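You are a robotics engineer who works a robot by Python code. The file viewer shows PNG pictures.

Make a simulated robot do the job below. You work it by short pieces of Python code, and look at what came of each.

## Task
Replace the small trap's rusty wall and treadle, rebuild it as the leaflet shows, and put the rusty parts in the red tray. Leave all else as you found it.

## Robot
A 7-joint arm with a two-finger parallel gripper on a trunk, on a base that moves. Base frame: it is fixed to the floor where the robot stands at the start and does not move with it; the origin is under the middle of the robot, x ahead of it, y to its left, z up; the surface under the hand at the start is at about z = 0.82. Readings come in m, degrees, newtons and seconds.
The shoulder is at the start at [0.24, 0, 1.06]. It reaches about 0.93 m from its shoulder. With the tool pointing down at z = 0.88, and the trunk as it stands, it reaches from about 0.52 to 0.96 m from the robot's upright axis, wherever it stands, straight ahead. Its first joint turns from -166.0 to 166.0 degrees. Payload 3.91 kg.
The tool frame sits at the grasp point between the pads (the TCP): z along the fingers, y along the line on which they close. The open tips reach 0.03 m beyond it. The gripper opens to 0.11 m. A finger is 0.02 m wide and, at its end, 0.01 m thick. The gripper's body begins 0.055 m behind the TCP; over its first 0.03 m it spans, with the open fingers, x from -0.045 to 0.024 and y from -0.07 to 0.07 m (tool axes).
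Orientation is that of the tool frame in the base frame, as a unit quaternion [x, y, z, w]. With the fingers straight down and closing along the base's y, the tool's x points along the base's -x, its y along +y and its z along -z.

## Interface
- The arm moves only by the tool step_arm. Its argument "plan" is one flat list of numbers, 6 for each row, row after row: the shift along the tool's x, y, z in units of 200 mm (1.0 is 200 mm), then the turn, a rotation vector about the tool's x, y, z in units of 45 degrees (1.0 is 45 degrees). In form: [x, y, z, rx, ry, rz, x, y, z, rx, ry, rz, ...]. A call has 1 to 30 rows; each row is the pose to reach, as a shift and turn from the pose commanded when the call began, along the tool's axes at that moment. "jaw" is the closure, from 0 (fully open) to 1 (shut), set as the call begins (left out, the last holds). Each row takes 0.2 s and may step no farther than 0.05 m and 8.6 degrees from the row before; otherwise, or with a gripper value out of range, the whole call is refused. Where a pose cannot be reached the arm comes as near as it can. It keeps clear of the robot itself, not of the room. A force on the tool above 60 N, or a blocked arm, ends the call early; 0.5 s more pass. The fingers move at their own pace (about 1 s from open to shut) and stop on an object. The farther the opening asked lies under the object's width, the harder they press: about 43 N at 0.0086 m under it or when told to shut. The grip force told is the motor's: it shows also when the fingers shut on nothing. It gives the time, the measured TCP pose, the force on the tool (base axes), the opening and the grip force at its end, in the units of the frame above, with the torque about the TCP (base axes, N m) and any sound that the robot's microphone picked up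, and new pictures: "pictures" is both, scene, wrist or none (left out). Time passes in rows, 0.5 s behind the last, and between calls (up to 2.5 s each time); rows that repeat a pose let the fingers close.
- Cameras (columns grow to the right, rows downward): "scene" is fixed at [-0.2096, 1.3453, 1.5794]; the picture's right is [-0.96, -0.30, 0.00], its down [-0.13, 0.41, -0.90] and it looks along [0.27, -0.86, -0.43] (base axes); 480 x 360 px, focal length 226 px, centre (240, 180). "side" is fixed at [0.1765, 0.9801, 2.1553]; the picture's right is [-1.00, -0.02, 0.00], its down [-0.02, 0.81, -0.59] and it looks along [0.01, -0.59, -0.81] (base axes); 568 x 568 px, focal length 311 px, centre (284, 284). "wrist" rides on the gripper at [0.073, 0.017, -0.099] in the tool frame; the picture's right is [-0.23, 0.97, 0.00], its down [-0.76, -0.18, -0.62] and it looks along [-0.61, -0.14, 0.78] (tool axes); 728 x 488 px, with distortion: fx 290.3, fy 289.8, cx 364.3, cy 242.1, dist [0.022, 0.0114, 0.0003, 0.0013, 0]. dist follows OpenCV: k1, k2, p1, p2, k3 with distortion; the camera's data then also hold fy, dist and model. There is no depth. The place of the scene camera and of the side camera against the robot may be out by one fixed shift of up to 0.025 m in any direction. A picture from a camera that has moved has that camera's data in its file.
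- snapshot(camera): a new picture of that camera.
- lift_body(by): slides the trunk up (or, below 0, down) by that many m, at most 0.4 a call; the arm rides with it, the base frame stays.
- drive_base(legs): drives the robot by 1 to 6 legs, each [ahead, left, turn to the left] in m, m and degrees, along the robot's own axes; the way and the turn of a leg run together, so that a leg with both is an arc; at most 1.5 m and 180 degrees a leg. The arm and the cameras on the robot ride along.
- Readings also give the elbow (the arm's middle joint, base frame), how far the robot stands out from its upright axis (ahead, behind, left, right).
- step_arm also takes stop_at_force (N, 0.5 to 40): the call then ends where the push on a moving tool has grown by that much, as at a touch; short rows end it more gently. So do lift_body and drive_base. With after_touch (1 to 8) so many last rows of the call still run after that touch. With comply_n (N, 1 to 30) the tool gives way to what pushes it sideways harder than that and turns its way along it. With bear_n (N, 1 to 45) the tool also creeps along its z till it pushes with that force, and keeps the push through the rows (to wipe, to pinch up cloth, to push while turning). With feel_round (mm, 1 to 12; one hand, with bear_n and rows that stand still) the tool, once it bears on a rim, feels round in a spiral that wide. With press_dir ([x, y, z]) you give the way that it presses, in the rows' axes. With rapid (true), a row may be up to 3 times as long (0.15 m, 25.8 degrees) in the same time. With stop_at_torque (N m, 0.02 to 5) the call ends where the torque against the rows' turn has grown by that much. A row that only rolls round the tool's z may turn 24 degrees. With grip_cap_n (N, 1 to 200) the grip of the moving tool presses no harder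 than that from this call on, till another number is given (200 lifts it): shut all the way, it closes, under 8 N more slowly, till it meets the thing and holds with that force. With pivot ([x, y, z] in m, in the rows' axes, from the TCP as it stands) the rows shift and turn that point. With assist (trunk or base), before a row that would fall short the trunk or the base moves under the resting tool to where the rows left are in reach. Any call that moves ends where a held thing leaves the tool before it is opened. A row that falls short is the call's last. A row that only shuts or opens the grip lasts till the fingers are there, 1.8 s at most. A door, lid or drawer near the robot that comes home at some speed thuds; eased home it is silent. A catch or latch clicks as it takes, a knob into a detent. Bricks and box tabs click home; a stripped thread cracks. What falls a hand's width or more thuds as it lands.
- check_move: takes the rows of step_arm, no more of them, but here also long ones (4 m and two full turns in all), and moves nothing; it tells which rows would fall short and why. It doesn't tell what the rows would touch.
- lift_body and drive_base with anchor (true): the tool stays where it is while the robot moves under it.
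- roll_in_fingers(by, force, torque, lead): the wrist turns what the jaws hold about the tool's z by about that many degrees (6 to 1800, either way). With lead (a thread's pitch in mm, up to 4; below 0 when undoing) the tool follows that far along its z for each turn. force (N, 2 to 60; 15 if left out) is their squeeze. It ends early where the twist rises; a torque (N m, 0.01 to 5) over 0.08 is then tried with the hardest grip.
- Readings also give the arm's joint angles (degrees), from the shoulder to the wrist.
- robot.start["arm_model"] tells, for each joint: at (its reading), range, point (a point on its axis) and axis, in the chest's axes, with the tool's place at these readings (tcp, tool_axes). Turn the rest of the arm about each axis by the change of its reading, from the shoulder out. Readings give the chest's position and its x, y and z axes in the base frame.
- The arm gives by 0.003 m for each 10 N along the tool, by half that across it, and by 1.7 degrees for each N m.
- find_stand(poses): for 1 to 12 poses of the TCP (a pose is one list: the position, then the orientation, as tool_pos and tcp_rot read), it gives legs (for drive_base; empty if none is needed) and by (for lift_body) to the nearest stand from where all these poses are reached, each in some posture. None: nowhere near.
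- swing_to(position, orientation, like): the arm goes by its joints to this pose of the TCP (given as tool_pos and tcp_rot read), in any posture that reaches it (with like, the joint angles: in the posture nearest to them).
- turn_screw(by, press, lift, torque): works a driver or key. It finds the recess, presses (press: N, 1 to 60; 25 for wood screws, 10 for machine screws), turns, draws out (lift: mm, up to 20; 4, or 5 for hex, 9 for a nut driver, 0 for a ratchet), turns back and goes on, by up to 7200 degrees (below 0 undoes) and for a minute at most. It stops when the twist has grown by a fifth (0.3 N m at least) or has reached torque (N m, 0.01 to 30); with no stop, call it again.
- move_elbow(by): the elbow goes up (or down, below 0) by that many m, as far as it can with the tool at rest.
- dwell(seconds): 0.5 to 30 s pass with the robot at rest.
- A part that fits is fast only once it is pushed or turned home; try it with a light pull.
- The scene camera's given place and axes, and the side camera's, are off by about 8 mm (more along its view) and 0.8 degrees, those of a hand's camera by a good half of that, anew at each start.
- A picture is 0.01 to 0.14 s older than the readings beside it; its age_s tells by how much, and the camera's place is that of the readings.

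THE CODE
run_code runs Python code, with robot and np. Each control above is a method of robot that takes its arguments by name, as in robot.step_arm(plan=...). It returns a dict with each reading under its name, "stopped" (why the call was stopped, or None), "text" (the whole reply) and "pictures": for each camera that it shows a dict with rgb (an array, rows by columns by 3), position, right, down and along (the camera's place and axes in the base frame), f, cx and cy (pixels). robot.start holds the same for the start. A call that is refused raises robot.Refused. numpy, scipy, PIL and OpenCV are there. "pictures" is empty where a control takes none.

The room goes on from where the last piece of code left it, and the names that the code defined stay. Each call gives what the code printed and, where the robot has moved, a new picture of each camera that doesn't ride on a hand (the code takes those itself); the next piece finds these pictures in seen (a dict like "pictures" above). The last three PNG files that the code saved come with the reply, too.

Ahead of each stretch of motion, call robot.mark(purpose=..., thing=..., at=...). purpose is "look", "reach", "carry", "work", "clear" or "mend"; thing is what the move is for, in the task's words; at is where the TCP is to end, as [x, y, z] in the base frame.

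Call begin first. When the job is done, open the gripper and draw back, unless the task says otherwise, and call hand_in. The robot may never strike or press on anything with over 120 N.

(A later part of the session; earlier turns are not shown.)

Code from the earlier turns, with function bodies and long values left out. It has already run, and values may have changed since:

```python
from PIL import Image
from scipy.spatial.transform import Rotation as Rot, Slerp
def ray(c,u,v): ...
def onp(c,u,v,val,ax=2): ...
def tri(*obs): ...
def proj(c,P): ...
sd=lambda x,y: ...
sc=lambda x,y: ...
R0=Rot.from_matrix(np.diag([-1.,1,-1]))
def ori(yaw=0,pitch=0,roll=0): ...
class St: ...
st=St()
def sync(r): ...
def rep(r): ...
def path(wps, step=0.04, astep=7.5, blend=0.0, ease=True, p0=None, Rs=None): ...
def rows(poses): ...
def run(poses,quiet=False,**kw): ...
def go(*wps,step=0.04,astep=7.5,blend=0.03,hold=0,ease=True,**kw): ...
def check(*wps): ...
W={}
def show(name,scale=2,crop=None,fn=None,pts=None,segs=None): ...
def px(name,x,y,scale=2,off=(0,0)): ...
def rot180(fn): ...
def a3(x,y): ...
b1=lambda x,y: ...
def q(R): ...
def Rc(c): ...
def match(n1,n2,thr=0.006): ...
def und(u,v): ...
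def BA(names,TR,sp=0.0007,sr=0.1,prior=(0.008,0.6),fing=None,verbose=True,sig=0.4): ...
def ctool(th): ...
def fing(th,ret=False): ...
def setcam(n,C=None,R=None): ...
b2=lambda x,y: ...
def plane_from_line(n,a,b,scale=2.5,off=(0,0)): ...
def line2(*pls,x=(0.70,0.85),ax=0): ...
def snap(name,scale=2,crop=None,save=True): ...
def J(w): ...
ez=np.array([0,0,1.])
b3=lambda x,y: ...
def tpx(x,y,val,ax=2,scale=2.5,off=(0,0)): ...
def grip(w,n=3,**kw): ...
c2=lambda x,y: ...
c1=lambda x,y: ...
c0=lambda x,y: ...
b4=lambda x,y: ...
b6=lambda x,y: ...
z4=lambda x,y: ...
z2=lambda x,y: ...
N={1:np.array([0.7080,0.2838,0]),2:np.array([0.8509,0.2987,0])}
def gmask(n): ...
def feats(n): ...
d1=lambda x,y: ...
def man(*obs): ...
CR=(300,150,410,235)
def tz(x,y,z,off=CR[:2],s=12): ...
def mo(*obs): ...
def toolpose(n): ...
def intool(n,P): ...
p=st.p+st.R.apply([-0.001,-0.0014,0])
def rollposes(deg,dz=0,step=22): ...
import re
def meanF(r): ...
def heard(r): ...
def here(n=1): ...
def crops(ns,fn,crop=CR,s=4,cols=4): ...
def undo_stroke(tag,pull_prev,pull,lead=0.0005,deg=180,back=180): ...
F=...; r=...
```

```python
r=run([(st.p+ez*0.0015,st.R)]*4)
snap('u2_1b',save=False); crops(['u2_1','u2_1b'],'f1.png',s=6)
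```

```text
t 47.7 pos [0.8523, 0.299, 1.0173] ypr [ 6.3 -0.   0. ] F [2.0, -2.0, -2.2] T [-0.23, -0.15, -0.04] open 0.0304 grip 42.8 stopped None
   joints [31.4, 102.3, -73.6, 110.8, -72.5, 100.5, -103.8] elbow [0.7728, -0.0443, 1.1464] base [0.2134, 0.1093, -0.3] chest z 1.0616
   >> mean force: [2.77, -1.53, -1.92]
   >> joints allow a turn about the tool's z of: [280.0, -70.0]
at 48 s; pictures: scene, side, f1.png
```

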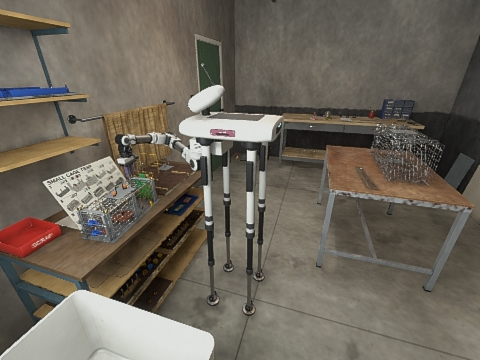

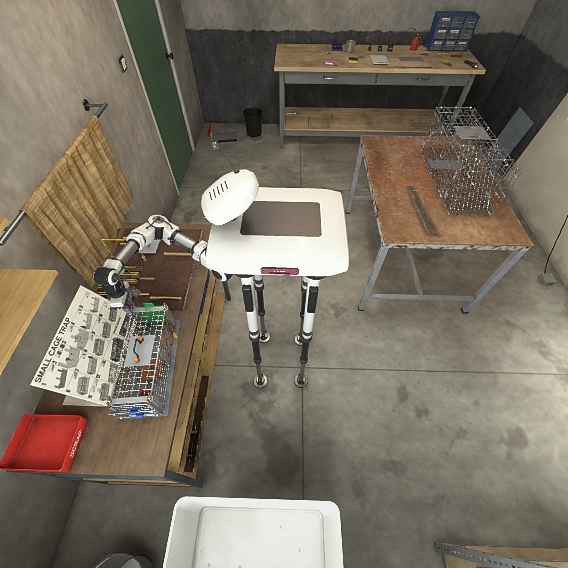

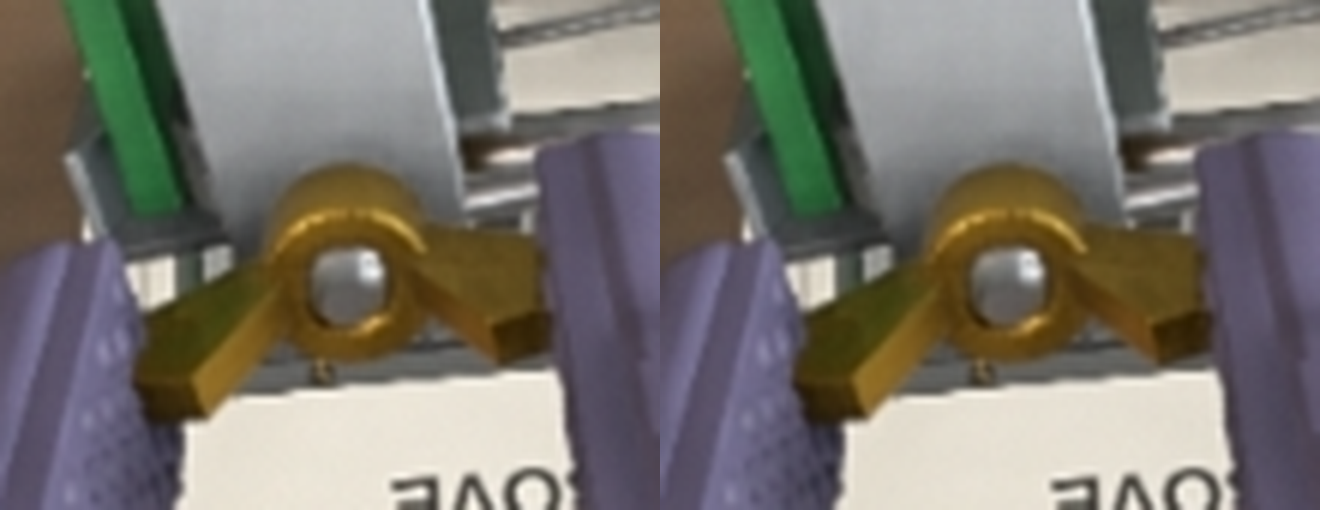

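```python
tags=[]
for i in range(2,8):
    F,r=undo_stroke(f'u2_{i}',0.0025,0.0025); tags.append(f'u2_{i}')
    if F[2]>-1.1 or np.linalg.norm(F[:2])>9 or r['stopped'] or abs(r['opening']-0.0305)>0.002: break
crops(tags,'f1.png',s=5,cols=3)
```

```text
u2_2 t 54.3 z 1.02 [0.8513, 0.2982, 1.0181] F [ 2.85 -3.09 -3.75] Tz -0.03 open 0.0305 None []
u2_3 t 60.6 z 1.0205 [0.8499, 0.2991, 1.0181] F [-0.58 -3.11 -4.48] Tz -0.03 open 0.0306 None []
u2_4 t 66.8 z 1.021 [0.8509, 0.2977, 1.0182] F [-0.48 -3.22 -7.05] Tz -0.02 open 0.0306 None []
u2_5 t 72.8 z 1.0215 [0.8516, 0.2982, 1.0191] F [-1.09 -3.94 -5.91] Tz -0.04 open 0.0304 None []
u2_6 t 79.8 z 1.022 [0.8507, 0.2991, 1.0198] F [-3.18 -4.42 -7.13] Tz -0.03 open 0.0306 None []
u2_7 t 86.0 z 1.0225 [0.8493, 0.2993, 1.0203] F [-0.32 -3.12 -6.31] Tz -0.04 open 0.0308 None []
at 86 s; pictures: scene, side, f1.png
```

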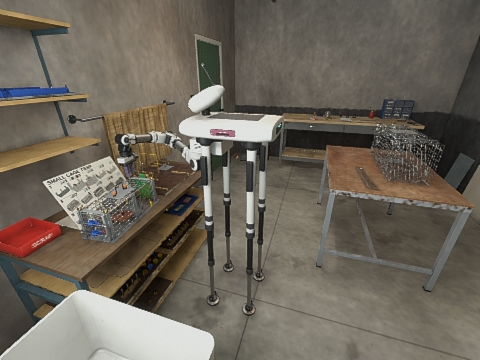

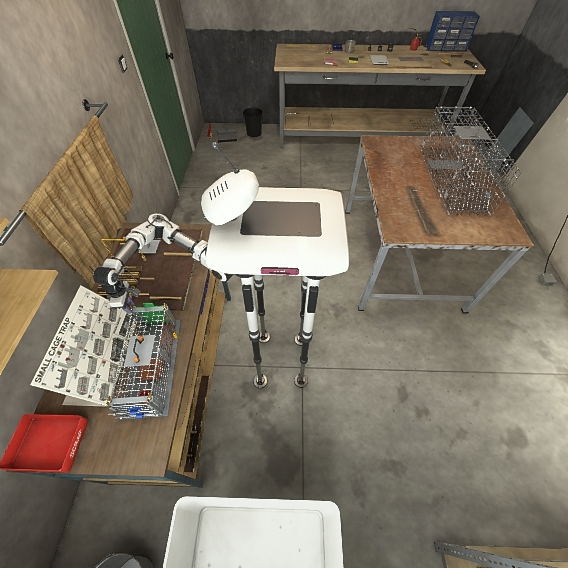

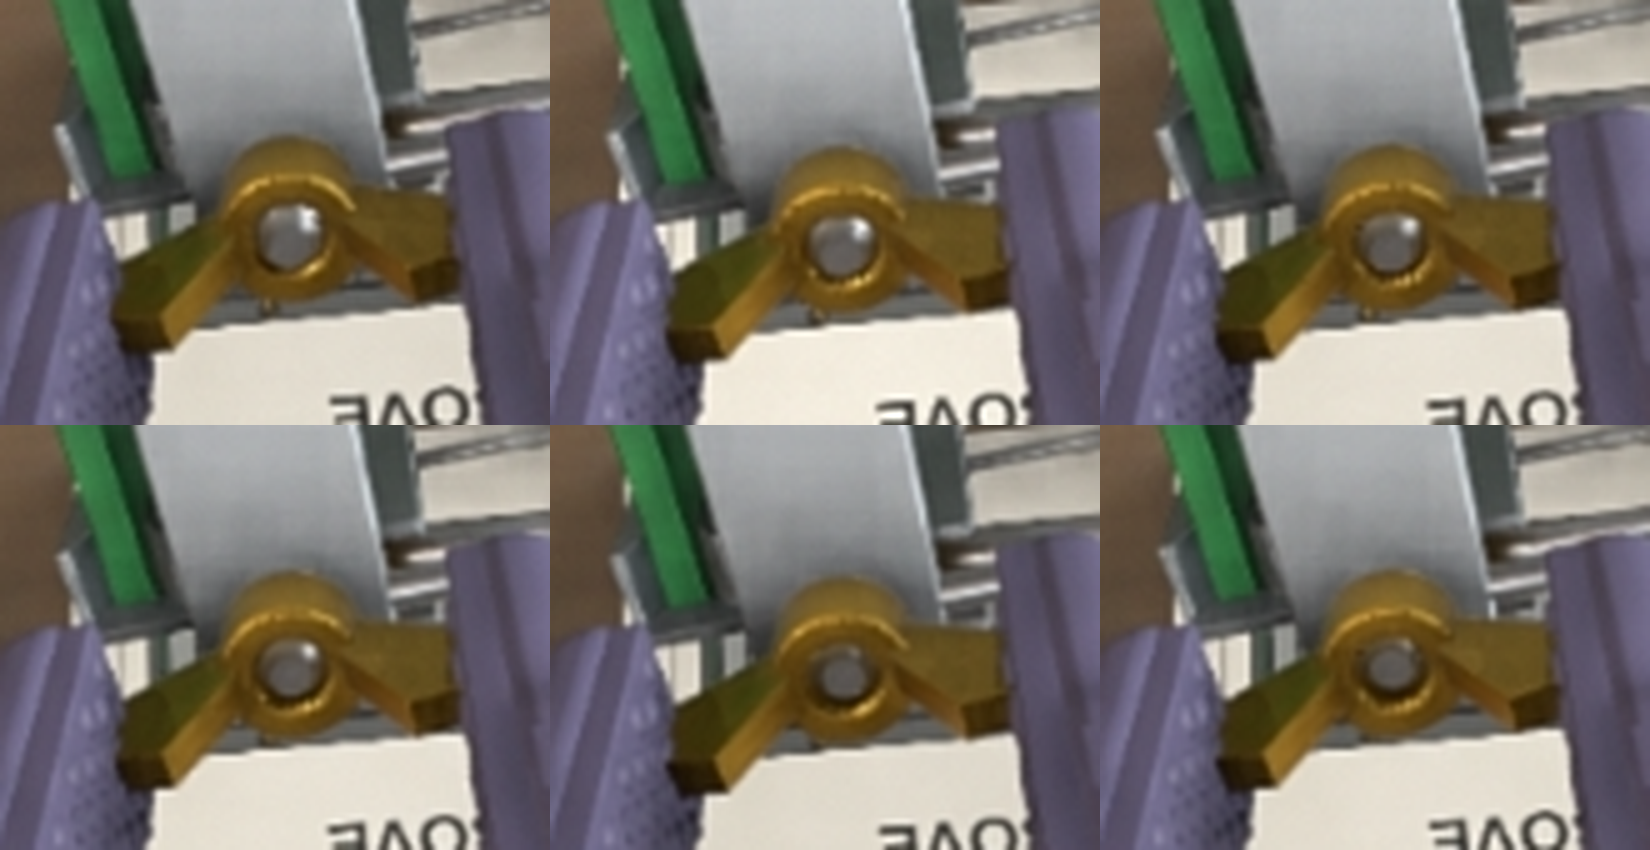

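```python
tags=[]; prev=0.0025
for i in range(8,16):
    F,r=undo_stroke(f'u2_{i}',prev,0.0015); tags.append(f'u2_{i}'); prev=0.0015
    if F[2]>-1.1 or np.linalg.norm(F[:2])>9 or r['stopped'] or abs(r['opening']-0.0305)>0.002: break
crops(tags,'f1.png',s=5,cols=3)
```

```text
u2_8 t 92.2 z 1.022 [0.8503, 0.2989, 1.0219] F [ 0.07 -2.82 -0.11] Tz 0.0 open 0.0305 None []
at 92 s; pictures: scene, side, f1.png
```

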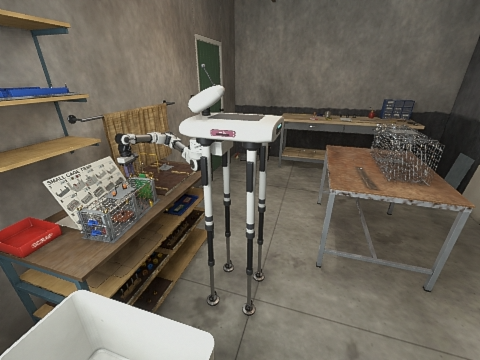

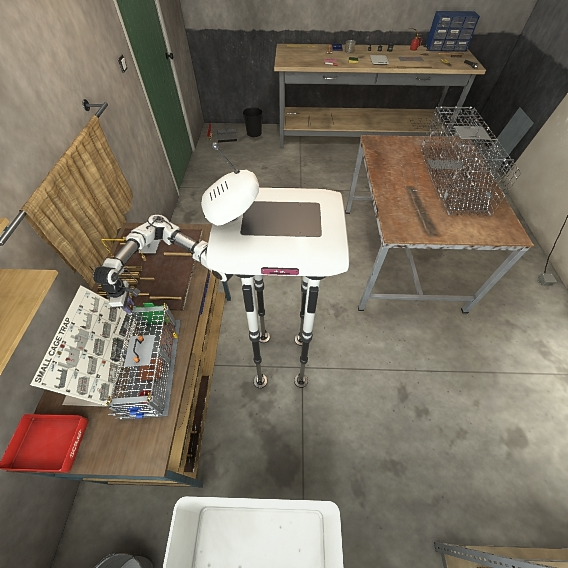

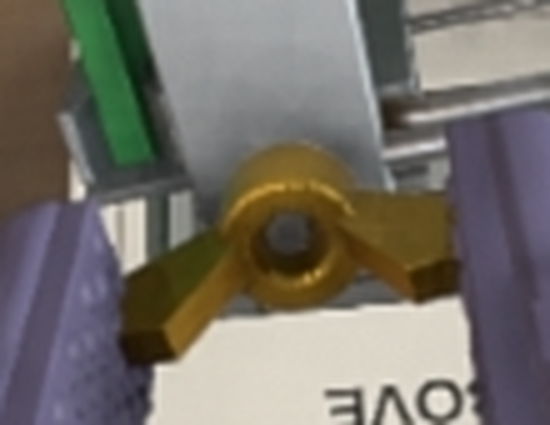

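```python
NUT={2:dict(free=(st.p.copy(),st.R))}
robot.mark(purpose='carry',thing='wing nut',at=[0.88,-0.29,0.866])
r=go((st.p+ez*0.016,None),step=0.005,ease=False,stop_at_force=6)
snap('n2up',save=False); show('n2up',8,(300,130,410,235),'f1.png')
```

```text
t 93.4 pos [0.8504, 0.2995, 1.038] ypr [ 6.3 -0.1  0. ] F [-0.4, -1.0, 0.1] T [0.0, 0.0, 0.01] open 0.0305 grip 43.0 stopped None
   joints [32.0, 106.6, -74.2, 109.3, -68.7, 98.7, -105.1] elbow [0.7628, -0.0459, 1.1753] base [0.2133, 0.1093, -0.3] chest z 1.0634
   >> joints allow a turn about the tool's z of: [280.0, -70.0]
at 93 s; pictures: scene, side, f1.png
```

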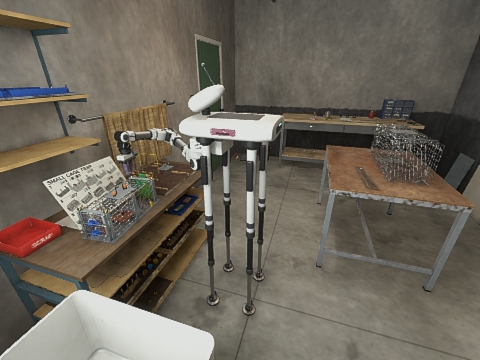

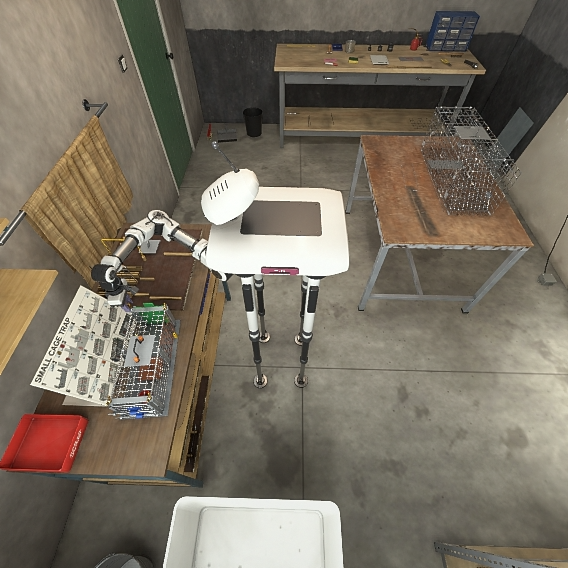

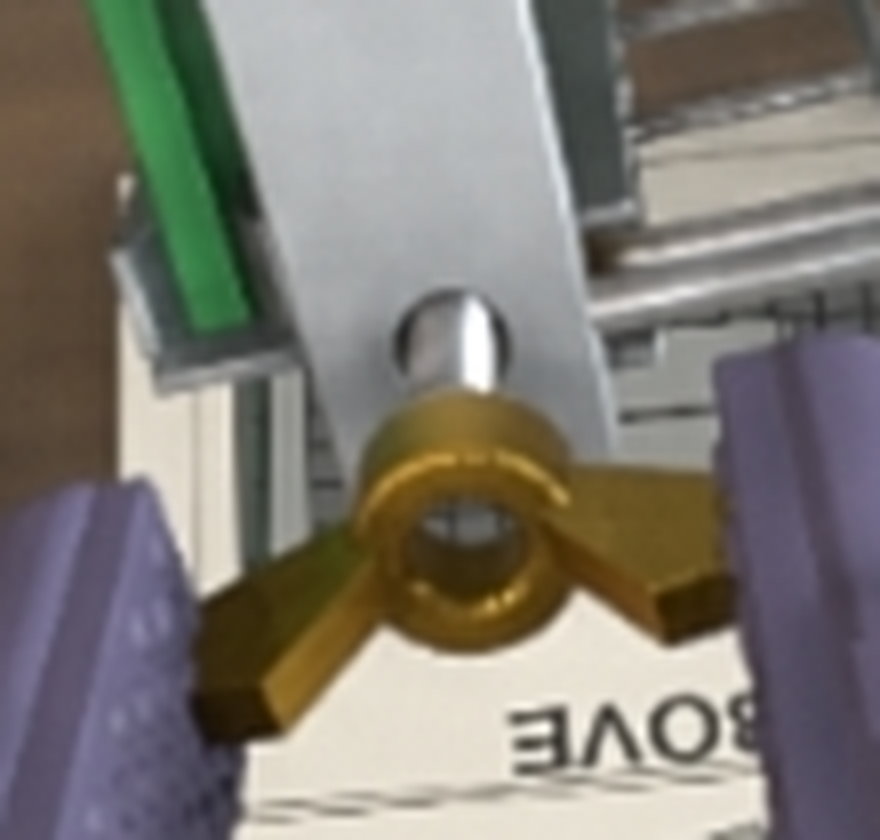

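```python
SPOT={2:np.array([0.84,-0.325,0]),1:np.array([0.76,-0.325,0]),3:np.array([0.84,-0.272,0]),4:np.array([0.76,-0.272,0])}
def yaw_now(): 
    return float((st.R*R0.inv()).as_euler('ZYX',degrees=True)[0])
def park_nut(k,via):
    s=SPOT[k]
    robot.mark(purpose='carry',thing='wing nut',at=[s[0],s[1],0.867])
    go(*via,(s+[0,0.04,0.95],ori(-85)),(s+ez*0.90,ori(-90)),(s+ez*0.877,ori(-90)),blend=0.06,step=0.045,quiet=True)
    r=go((s+ez*0.860,None),step=0.002,ease=False,stop_at_force=2.5)
    NUT[k]['park']=(st.p.copy(),st.R)
    snap(f'n{k}park',save=False)
    return r
r=park_nut(2,[([0.845,0.19,1.05],ori(-12))])
show('n2park',8,CR,'f1.png')
```

```text
END OFF by 0.0076
t 99.8 pos [0.8413, -0.3252, 0.8675] ypr [-89.9  -0.1  -0.1] F [-0.4, -0.6, 0.2] T [-0.03, -0.02, 0.03] open 0.0305 grip 42.6 stopped stopped in row 7: the force on the tool changed by as much as was asked; the commanded pose now lies on the row's line, as far along as the tool got
   joints [90.5, 92.7, -91.3, 84.6, -87.1, 89.2, -96.3] elbow [0.4856, -0.2522, 1.0779] base [0.2134, 0.1093, -0.3] chest z 1.0606
   >> joints allow a turn about the tool's z of: [270.0, -70.0]
   >> stopped in row 7: the force on the tool changed by as much as was asked; the commanded pose now lies on the row's line, as far along as the tool got
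at 100 s; pictures: scene, side, f1.png
```

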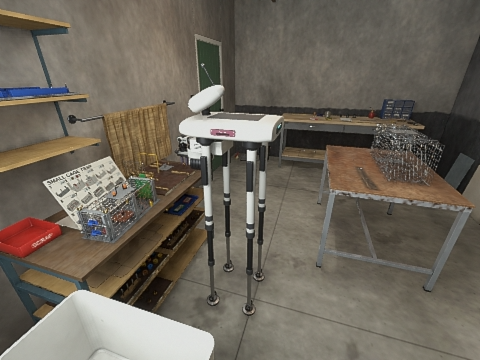

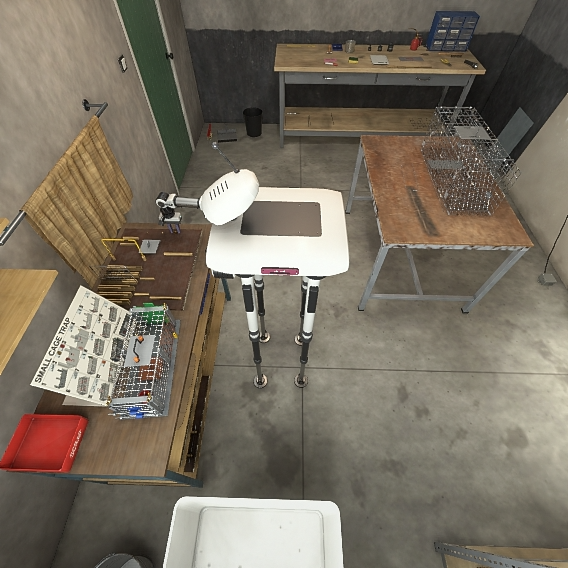

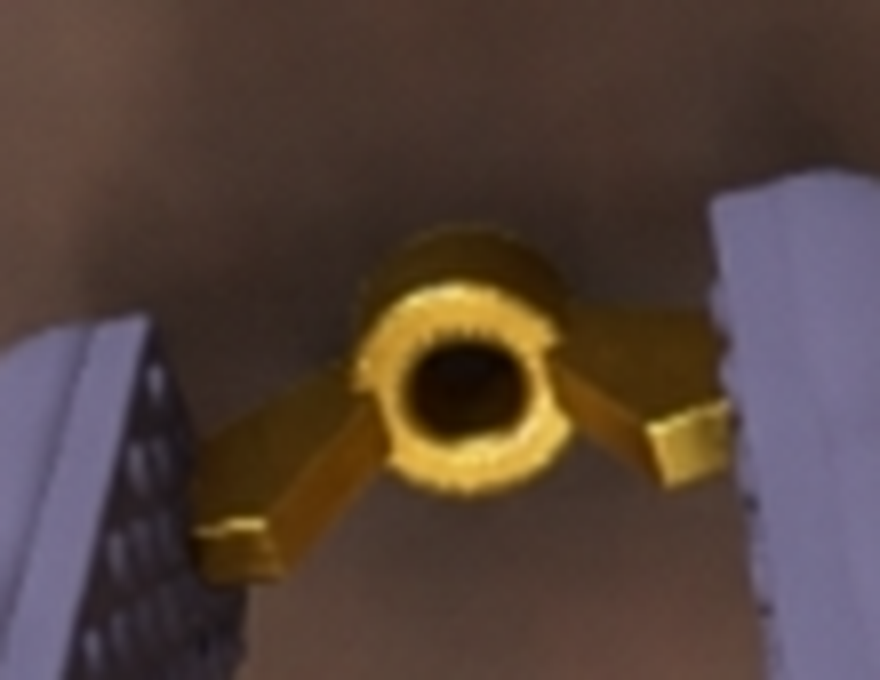

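```python
def leave_to(k,xy,yaw,via,hz=1.04):
    robot.mark(purpose='clear',thing='wing nut',at=[float(st.p[0]),float(st.p[1]),0.92])
    grip(0.046,n=1,quiet=True)
    robot.mark(purpose='reach',thing='wing nut',at=[float(xy[0]),float(xy[1]),1.0165])
    p=st.p.copy(); t=np.array([xy[0],xy[1],0.])
    r=go((p+ez*0.06,None),*via,(t+ez*(hz+0.025),ori(yaw)),(t+ez*hz,ori(yaw)),blend=0.05,step=0.045,astep=8)
    snap(f'n{k}h',save=False); show(f'n{k}h',10,(295,130,420,225),'f1.png'); return r
N[1]=np.array([0.7076,0.2828,0])
r=leave_to(1,N[1],-174,[([0.77,0.05,1.06],ori(-140))])
show('n1h',2)
```

```text
Traceback (most recent call last):
  File "code41", line 10, in <module>
    r=leave_to(1,N[1],-174,[([0.77,0.05,1.06],ori(-140))])
  File "code41", line 7, in leave_to
    r=go((p+ez*0.06,None),*via,(t+ez*(hz+0.025),ori(yaw)),(t+ez*hz,ori(yaw)),blend=0.05,step=0.045,astep=8)
  File "code3", line 63, in go
    return run(ps,**kw)
  File "code3", line 52, in run
    r=robot.step_arm(plan=rows(ch),**kw); st.r=r
Refused: row 16 steps farther than a row can; nothing moved
at 101 s; pictures: scene, side
```

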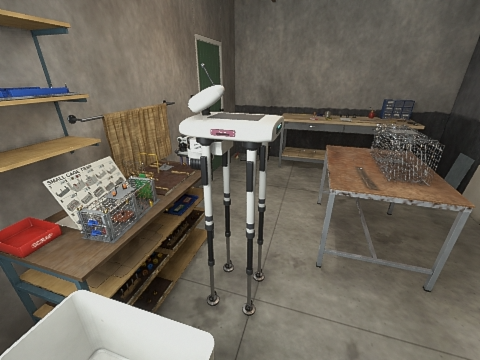

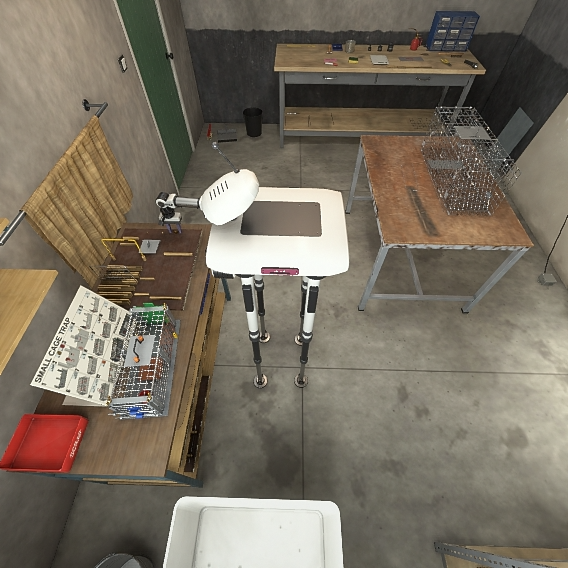

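```python
def path(wps,step=0.04,astep=7.5,blend=0.0,ease=True):
    P=[st.p.copy()];Q=[st.R]
    for w in wps:
        P.append(np.array(w[0],float));Q.append(w[1] if len(w)>1 and w[1] is not None else Q[-1])
    n=len(P)-1; P=np.array(P); sl=Slerp(np.arange(n+1),Rot.concatenate(Q))
    ln=np.linalg.norm(np.diff(P,axis=0),axis=1)
    lin=lambda s:np.array([np.interp(s,np.arange(n+1),P[:,k]) for k in range(3)])
    def pos(s):
        if blend>0:
            for i in range(1,n):
                if ln[i-1]<1e-6 or ln[i]<1e-6: continue
                a=i-min(.5,blend/ln[i-1]); b=i+min(.5,blend/ln[i])
                if a<s<b:
                    t=.5*(s-a)/(i-a) if s<i else .5+.5*(s-i)/(b-i)
                    return (1-t)**2*lin(a)+2*t*(1-t)*P[i]+t*t*lin(b)
        return lin(s)
    u=np.linspace(0,n,n*100+1); PP=np.array([pos(s) for s in u]); QQ=sl(u)
    dl=np.maximum(np.linalg.norm(np.diff(PP,axis=0),axis=1)/step,np.degrees((QQ[1:]*QQ[:-1].inv()).magnitude())/astep)+1e-9
    cum=np.r_[0,np.cumsum(dl)]; tot=cum[-1]
    if ease and tot>1.5:
        N_=int(np.ceil(tot+1.0)); w=np.ones(N_); w[0]=.5; w[-1]=.35
        if N_>4: w[-2]=.8
        while w.sum()<tot: w=np.insert(w,1,1.)
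        ss=np.cumsum(w)/w.sum()*tot
    else:
        N_=max(int(np.ceil(tot-1e-4)),1); ss=np.arange(1,N_+1)/N_*tot
    us=np.clip(np.interp(ss,cum,u),0,n); us[-1]=n
    return [(pos(s),sl(s)) for s in us]
def leave_to(k,xy,yaw,via,hz=1.04,opened=False):
    if not opened:
        robot.mark(purpose='clear',thing='wing nut',at=[float(st.p[0]),float(st.p[1]),0.92])
        grip(0.046,n=1,quiet=True)
    robot.mark(purpose='reach',thing='wing nut',at=[float(xy[0]),float(xy[1]),1.0165])
    p=st.p.copy(); t=np.array([xy[0],xy[1],0.])
    r=go((p+ez*0.06,None),*via,(t+ez*(hz+0.025),ori(yaw)),(t+ez*hz,ori(yaw)),blend=0.05,step=0.045,astep=8)
    snap(f'n{k}h',save=False); show(f'n{k}h',10,(295,130,420,225),'f1.png'); return r
r=leave_to(1,N[1],-174,[([0.77,0.05,1.06],ori(-140))],opened=True)
show('n1h',2)
```

```text
t 104.6 pos [0.7054, 0.2833, 1.0394] ypr [-173.8    0.1   -0.1] F [0.6, 0.1, -0.3] T [0.02, 0.02, 0.01] open 0.0456 grip 0.0 stopped None
   joints [38.4, 109.9, -64.0, 132.3, -57.9, 94.3, 93.4] elbow [0.7372, -0.0758, 1.1978] base [0.2134, 0.1093, -0.3] chest z 1.0605
   >> joints allow a turn about the tool's z of: [80.0, -270.0]
at 105 s; pictures: scene, side, f1.png, n1h.png
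```

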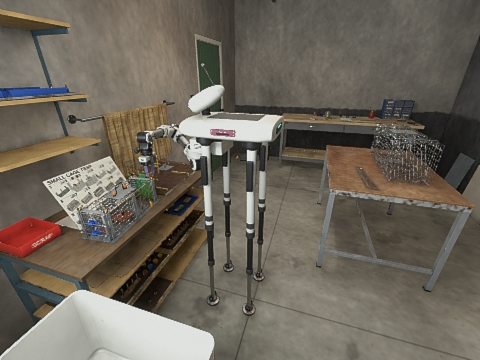

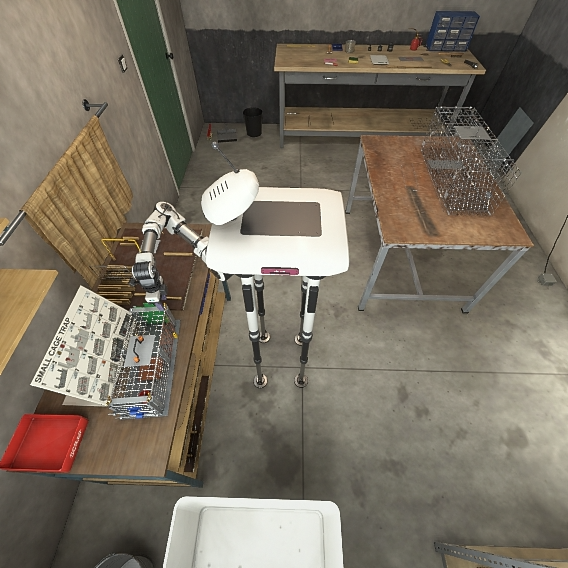

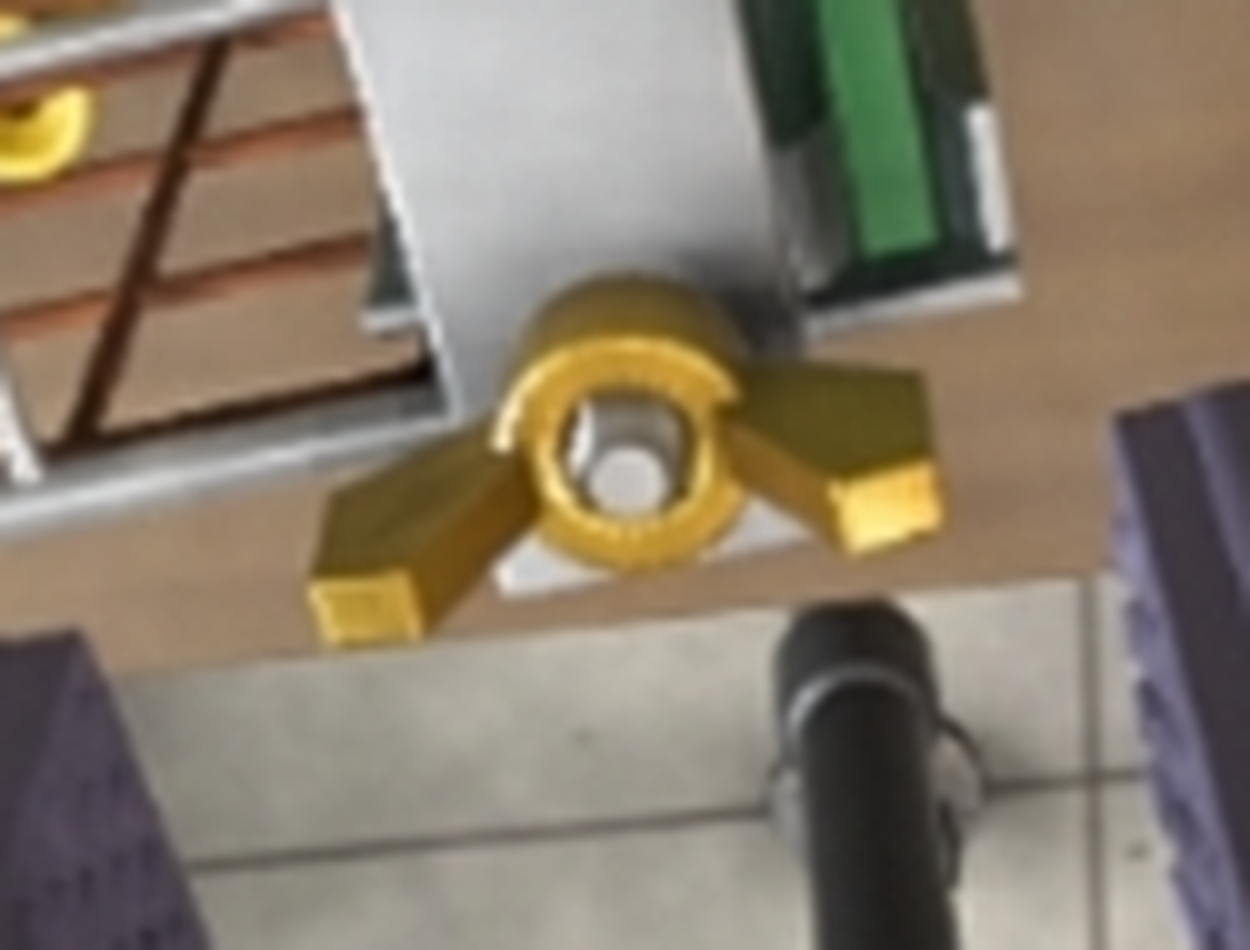

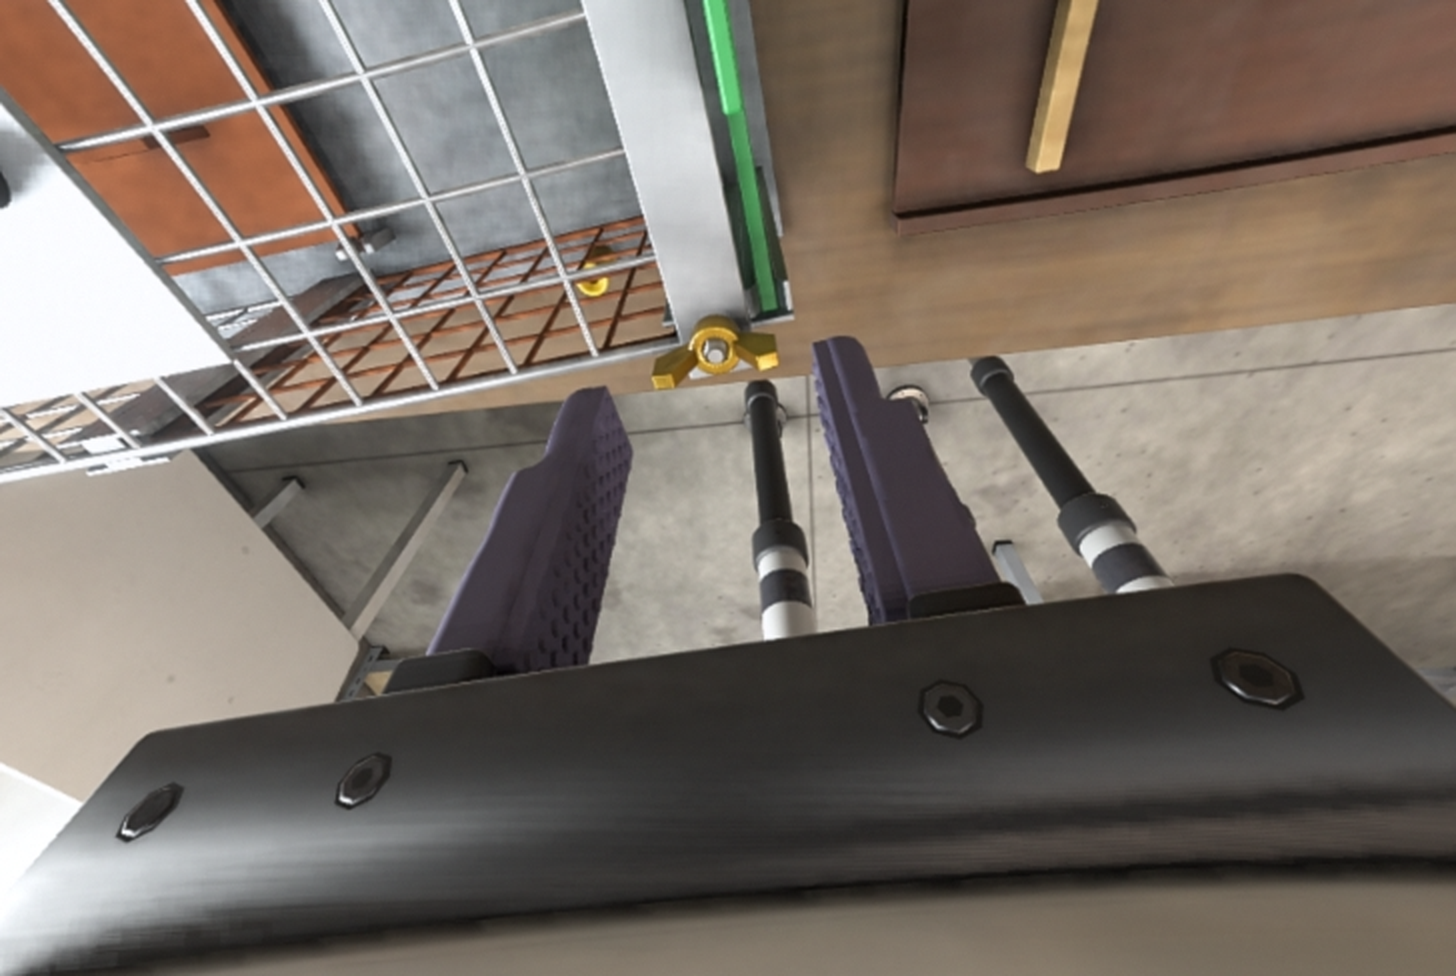

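```python
HO=(295,130)
def nutfix(k,L,Rr,S_,ztop=0.9981):
    zt=0.5*(toolpose(f'n{k}h')[0][2]+W[f'n{k}h']['tcp'][2])
    a,b=tz(*L,zt-ztop,HO,10),tz(*Rr,zt-ztop,HO,10); c=(a+b)/2
    s=tz(*S_,zt-ztop+0.0087,HO,10) if S_ else c
    ang=np.degrees(np.arctan2((a-b)[0],(b-a)[1]))
    print('zt',zt,'wing mid',c,'span',np.linalg.norm(a-b),'stud',s,'ang',ang)
    d=(c+s)/2; d[2]=0
    return d,ang,zt
def undo_nut(k,d,ang,zt,first=220):
    p=st.p+st.R.apply(d); p[2]=st.p[2]+(1.0166-zt); R=st.R*Rot.from_euler('z',ang if abs(ang)>1.5 else 0,degrees=True)
    go((p+ez*0.012,R),(p,R),step=0.012,blend=0.005,quiet=True)
    robot.mark(purpose='work',thing='wing nut',at=list(map(float,p)))
    r=run(here(2),quiet=True,jaw=1.0); snap(f'u{k}_g',save=False); print('grip',r['tool_pos'],r['ft_force'],r['opening'])
    if abs(r['opening']-0.0305)>0.002 or np.linalg.norm(r['ft_force'][:2])>8: return False
    ps=rollposes(30,0.0001,step=10); r=run(ps,quiet=True,stop_at_torque=1.2)
    if r['stopped']: rep(r); return False
    r=run(rollposes(first-30,0.0005*(first-30)/180,step=23),quiet=True); print('first',r['tool_pos'],r['ft_force'],r['joint angles'][-1])
    NUT[k]={}
    return True
def undo_more(k,n0=1,total=220):
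    prev=0; tags=[]
    for i in range(n0,12):
        total+=180; pull=0.002 if total>1300 else 0.0
        F,r=undo_stroke(f'u{k}_{i}',prev,pull); tags.append(f'u{k}_{i}'); prev=pull
        if np.linalg.norm(F[:2])>10 or r['stopped'] or abs(r['opening']-0.0305)>0.002: print('ABORT'); break
        if pull and F[2]>-1.0: print('free at',total); break
    crops(tags,'f1.png',s=4,cols=4)
d,ang,zt=nutfix(1,(365,607),(888,505),(628,480))
ok=undo_nut(1,d,ang,zt)
if ok and np.linalg.norm(st.r['ft_force'][:2])<9: undo_more(1)
```

```text
zt 1.0394382729078597 wing mid [ 0.0006 -0.0006  0.0413] span 0.0267721701523708 stud [ 0.0004 -0.0005  0.05  ] ang 0.6269014958231619
grip [0.7066, 0.2837, 1.0173] [-0.2, 0.8, 0.2] 0.0307
first [0.708, 0.2836, 1.0181] [3.8, 1.4, 0.2] -122.7
u1_1 t 116.2 z 1.0183 [0.7074, 0.2845, 1.0187] F [ 3.14  5.38 -0.04] Tz -0.03 open 0.0307 None []
u1_2 t 122.5 z 1.0188 [0.708, 0.2845, 1.0194] F [3.77 3.61 0.54] Tz -0.04 open 0.0308 None []
u1_3 t 128.7 z 1.0193 [0.7084, 0.2842, 1.021] F [4.51 4.88 0.34] Tz -0.03 open 0.0305 None []
u1_4 t 134.7 z 1.0198 [0.7079, 0.284, 1.0204] F [ 4.16  5.18 -2.34] Tz -0.01 open 0.0307 None []
u1_5 t 140.9 z 1.0203 [0.708, 0.2846, 1.0204] F [4.06 3.69 1.98] Tz -0.01 open 0.0306 None []
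u1_6 t 147.5 z 1.0208 [0.7069, 0.2848, 1.0216] F [ 4.59  1.97 -0.21] Tz -0.04 open 0.0308 None []
u1_7 t 153.5 z 1.0233 [0.7073, 0.2825, 1.0246] F [3.37 0.79 0.04] Tz 0.01 open 0.0311 None []
free at 1480
at 154 s; pictures: scene, side, f1.png
```

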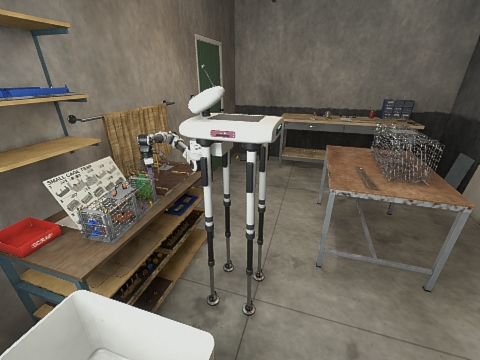

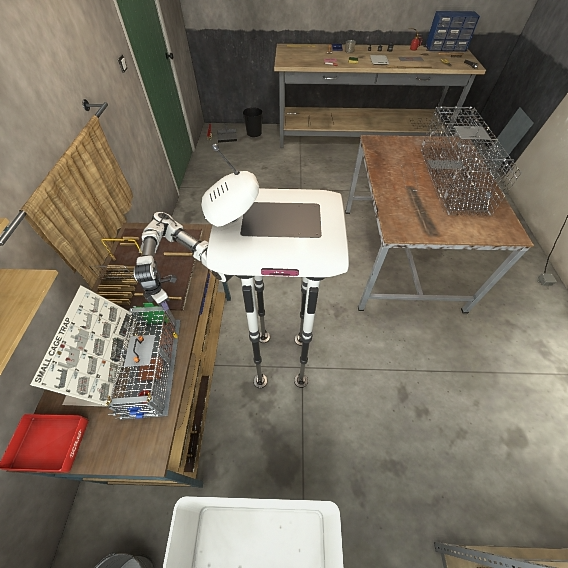

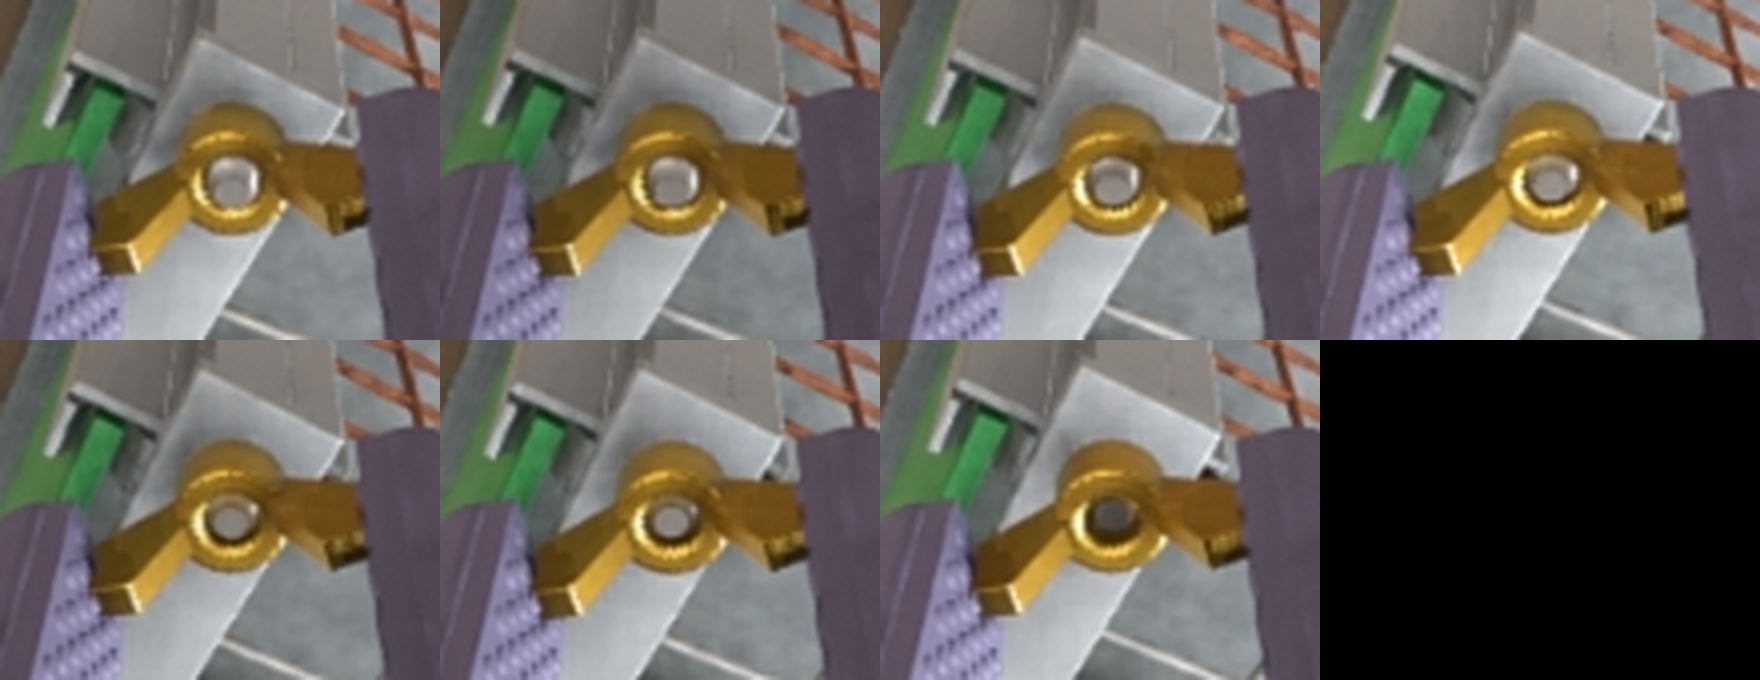

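```python
def lift_nut(k):
    NUT[k]['free']=(st.p.copy(),st.R)
    s=SPOT[k]; robot.mark(purpose='carry',thing='wing nut',at=[s[0],s[1],0.867])
    r=go((st.p+ez*0.012,None),step=0.005,ease=False,stop_at_force=6)
    snap(f'n{k}up',save=False); return r
print(tri(b1(1688,540),c0(1430,239)),onp(*px('b1',490,312,12,(635,190)),0.988), onp(*d1(17,927),0.988))
r=lift_nut(1)
if not r['stopped']:
    r=park_nut(1,[([0.712,0.275,1.055],ori(42)),([0.73,0.10,1.04],ori(0))])
crops(['n1up','n1park'],'f2.png',s=6)
```

```text
(array([0.8105, 0.6864, 0.987 ]), [0.0001, 0.0001]) [0.8097 0.6856 0.988 ] [0.6707 0.6699 0.988 ]
t 154.5 pos [0.7074, 0.2833, 1.0365] ypr [45.9  0.1  0.3] F [-0.6, -0.6, -0.4] T [0.02, 0.02, 0.02] open 0.0311 grip 43.2 stopped None
   joints [34.7, 102.9, -61.1, 132.0, -60.6, 101.2, -122.4] elbow [0.758, -0.065, 1.1519] base [0.2133, 0.1093, -0.3] chest z 1.0547
   >> joints allow a turn about the tool's z of: [300.0, -50.0]
END OFF by 0.0075
t 161.2 pos [0.7594, -0.3245, 0.8675] ypr [-89.8  -0.1  -0.1] F [0.4, 0.4, 0.3] T [-0.01, 0.0, 0.03] open 0.0311 grip 42.6 stopped stopped in row 7: the force on the tool changed by as much as was asked; the commanded pose now lies on the row's line, as far along as the tool got
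   joints [103.5, 92.6, -89.6, 97.2, -87.3, 90.0, -96.5] elbow [0.4058, -0.2491, 1.0719] base [0.2134, 0.1093, -0.3] chest z 1.0551
   >> joints allow a turn about the tool's z of: [270.0, -70.0]
   >> stopped in row 7: the force on the tool changed by as much as was asked; the commanded pose now lies on the row's line, as far along as the tool got
at 161 s; pictures: scene, side, f2.png
```

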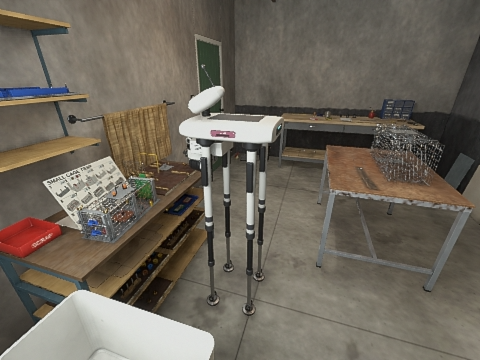

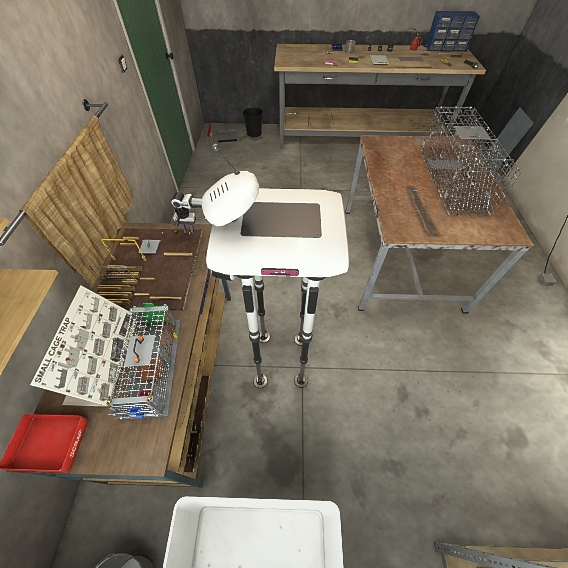

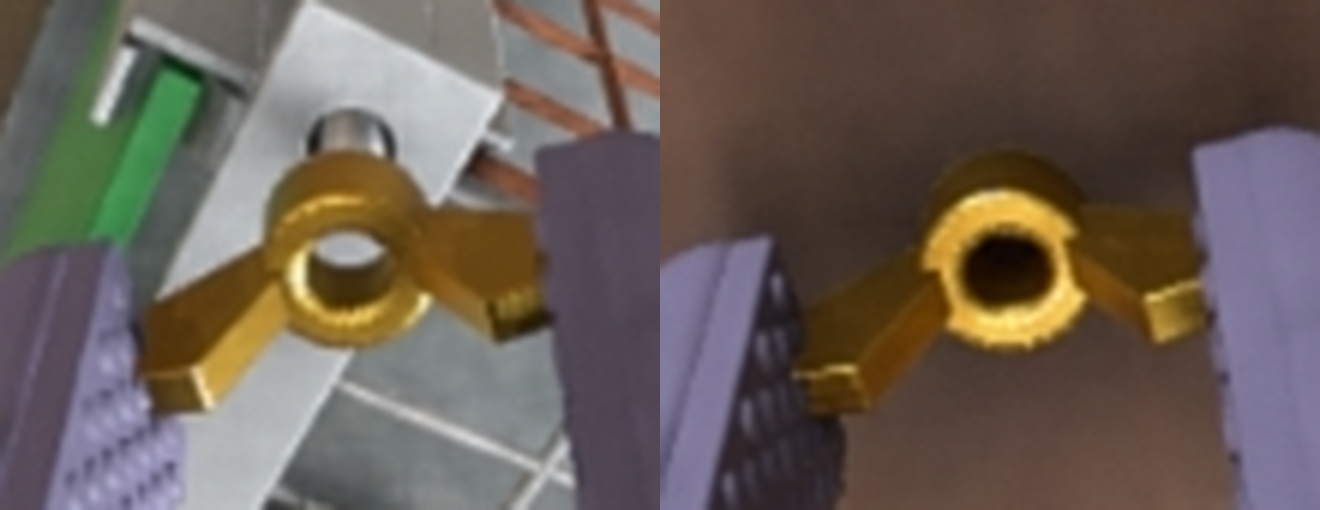

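```python
N[3]=np.array([0.8104,0.6862,0]); N[4]=np.array([0.668,0.6712,0])
r=leave_to(3,N[3],-174,[([0.80,0.15,1.085],ori(-130)),([0.81,0.58,1.085],ori(-168))])
show('n3h',2)
```

```text
t 167.6 pos [0.8097, 0.6848, 1.0409] ypr [-173.9   -0.1    0.2] F [-0.3, -0.1, 0.0] T [-0.01, -0.04, -0.01] open 0.0458 grip 0.0 stopped None
   joints [-38.8, 108.8, -95.9, 38.4, -73.9, 101.1, 71.5] elbow [0.7007, 0.3478, 1.168] base [0.2134, 0.1093, -0.3] chest z 1.0544
   >> joints allow a turn about the tool's z of: [100.0, -240.0]
at 168 s; pictures: scene, side, f1.png, n3h.png
```

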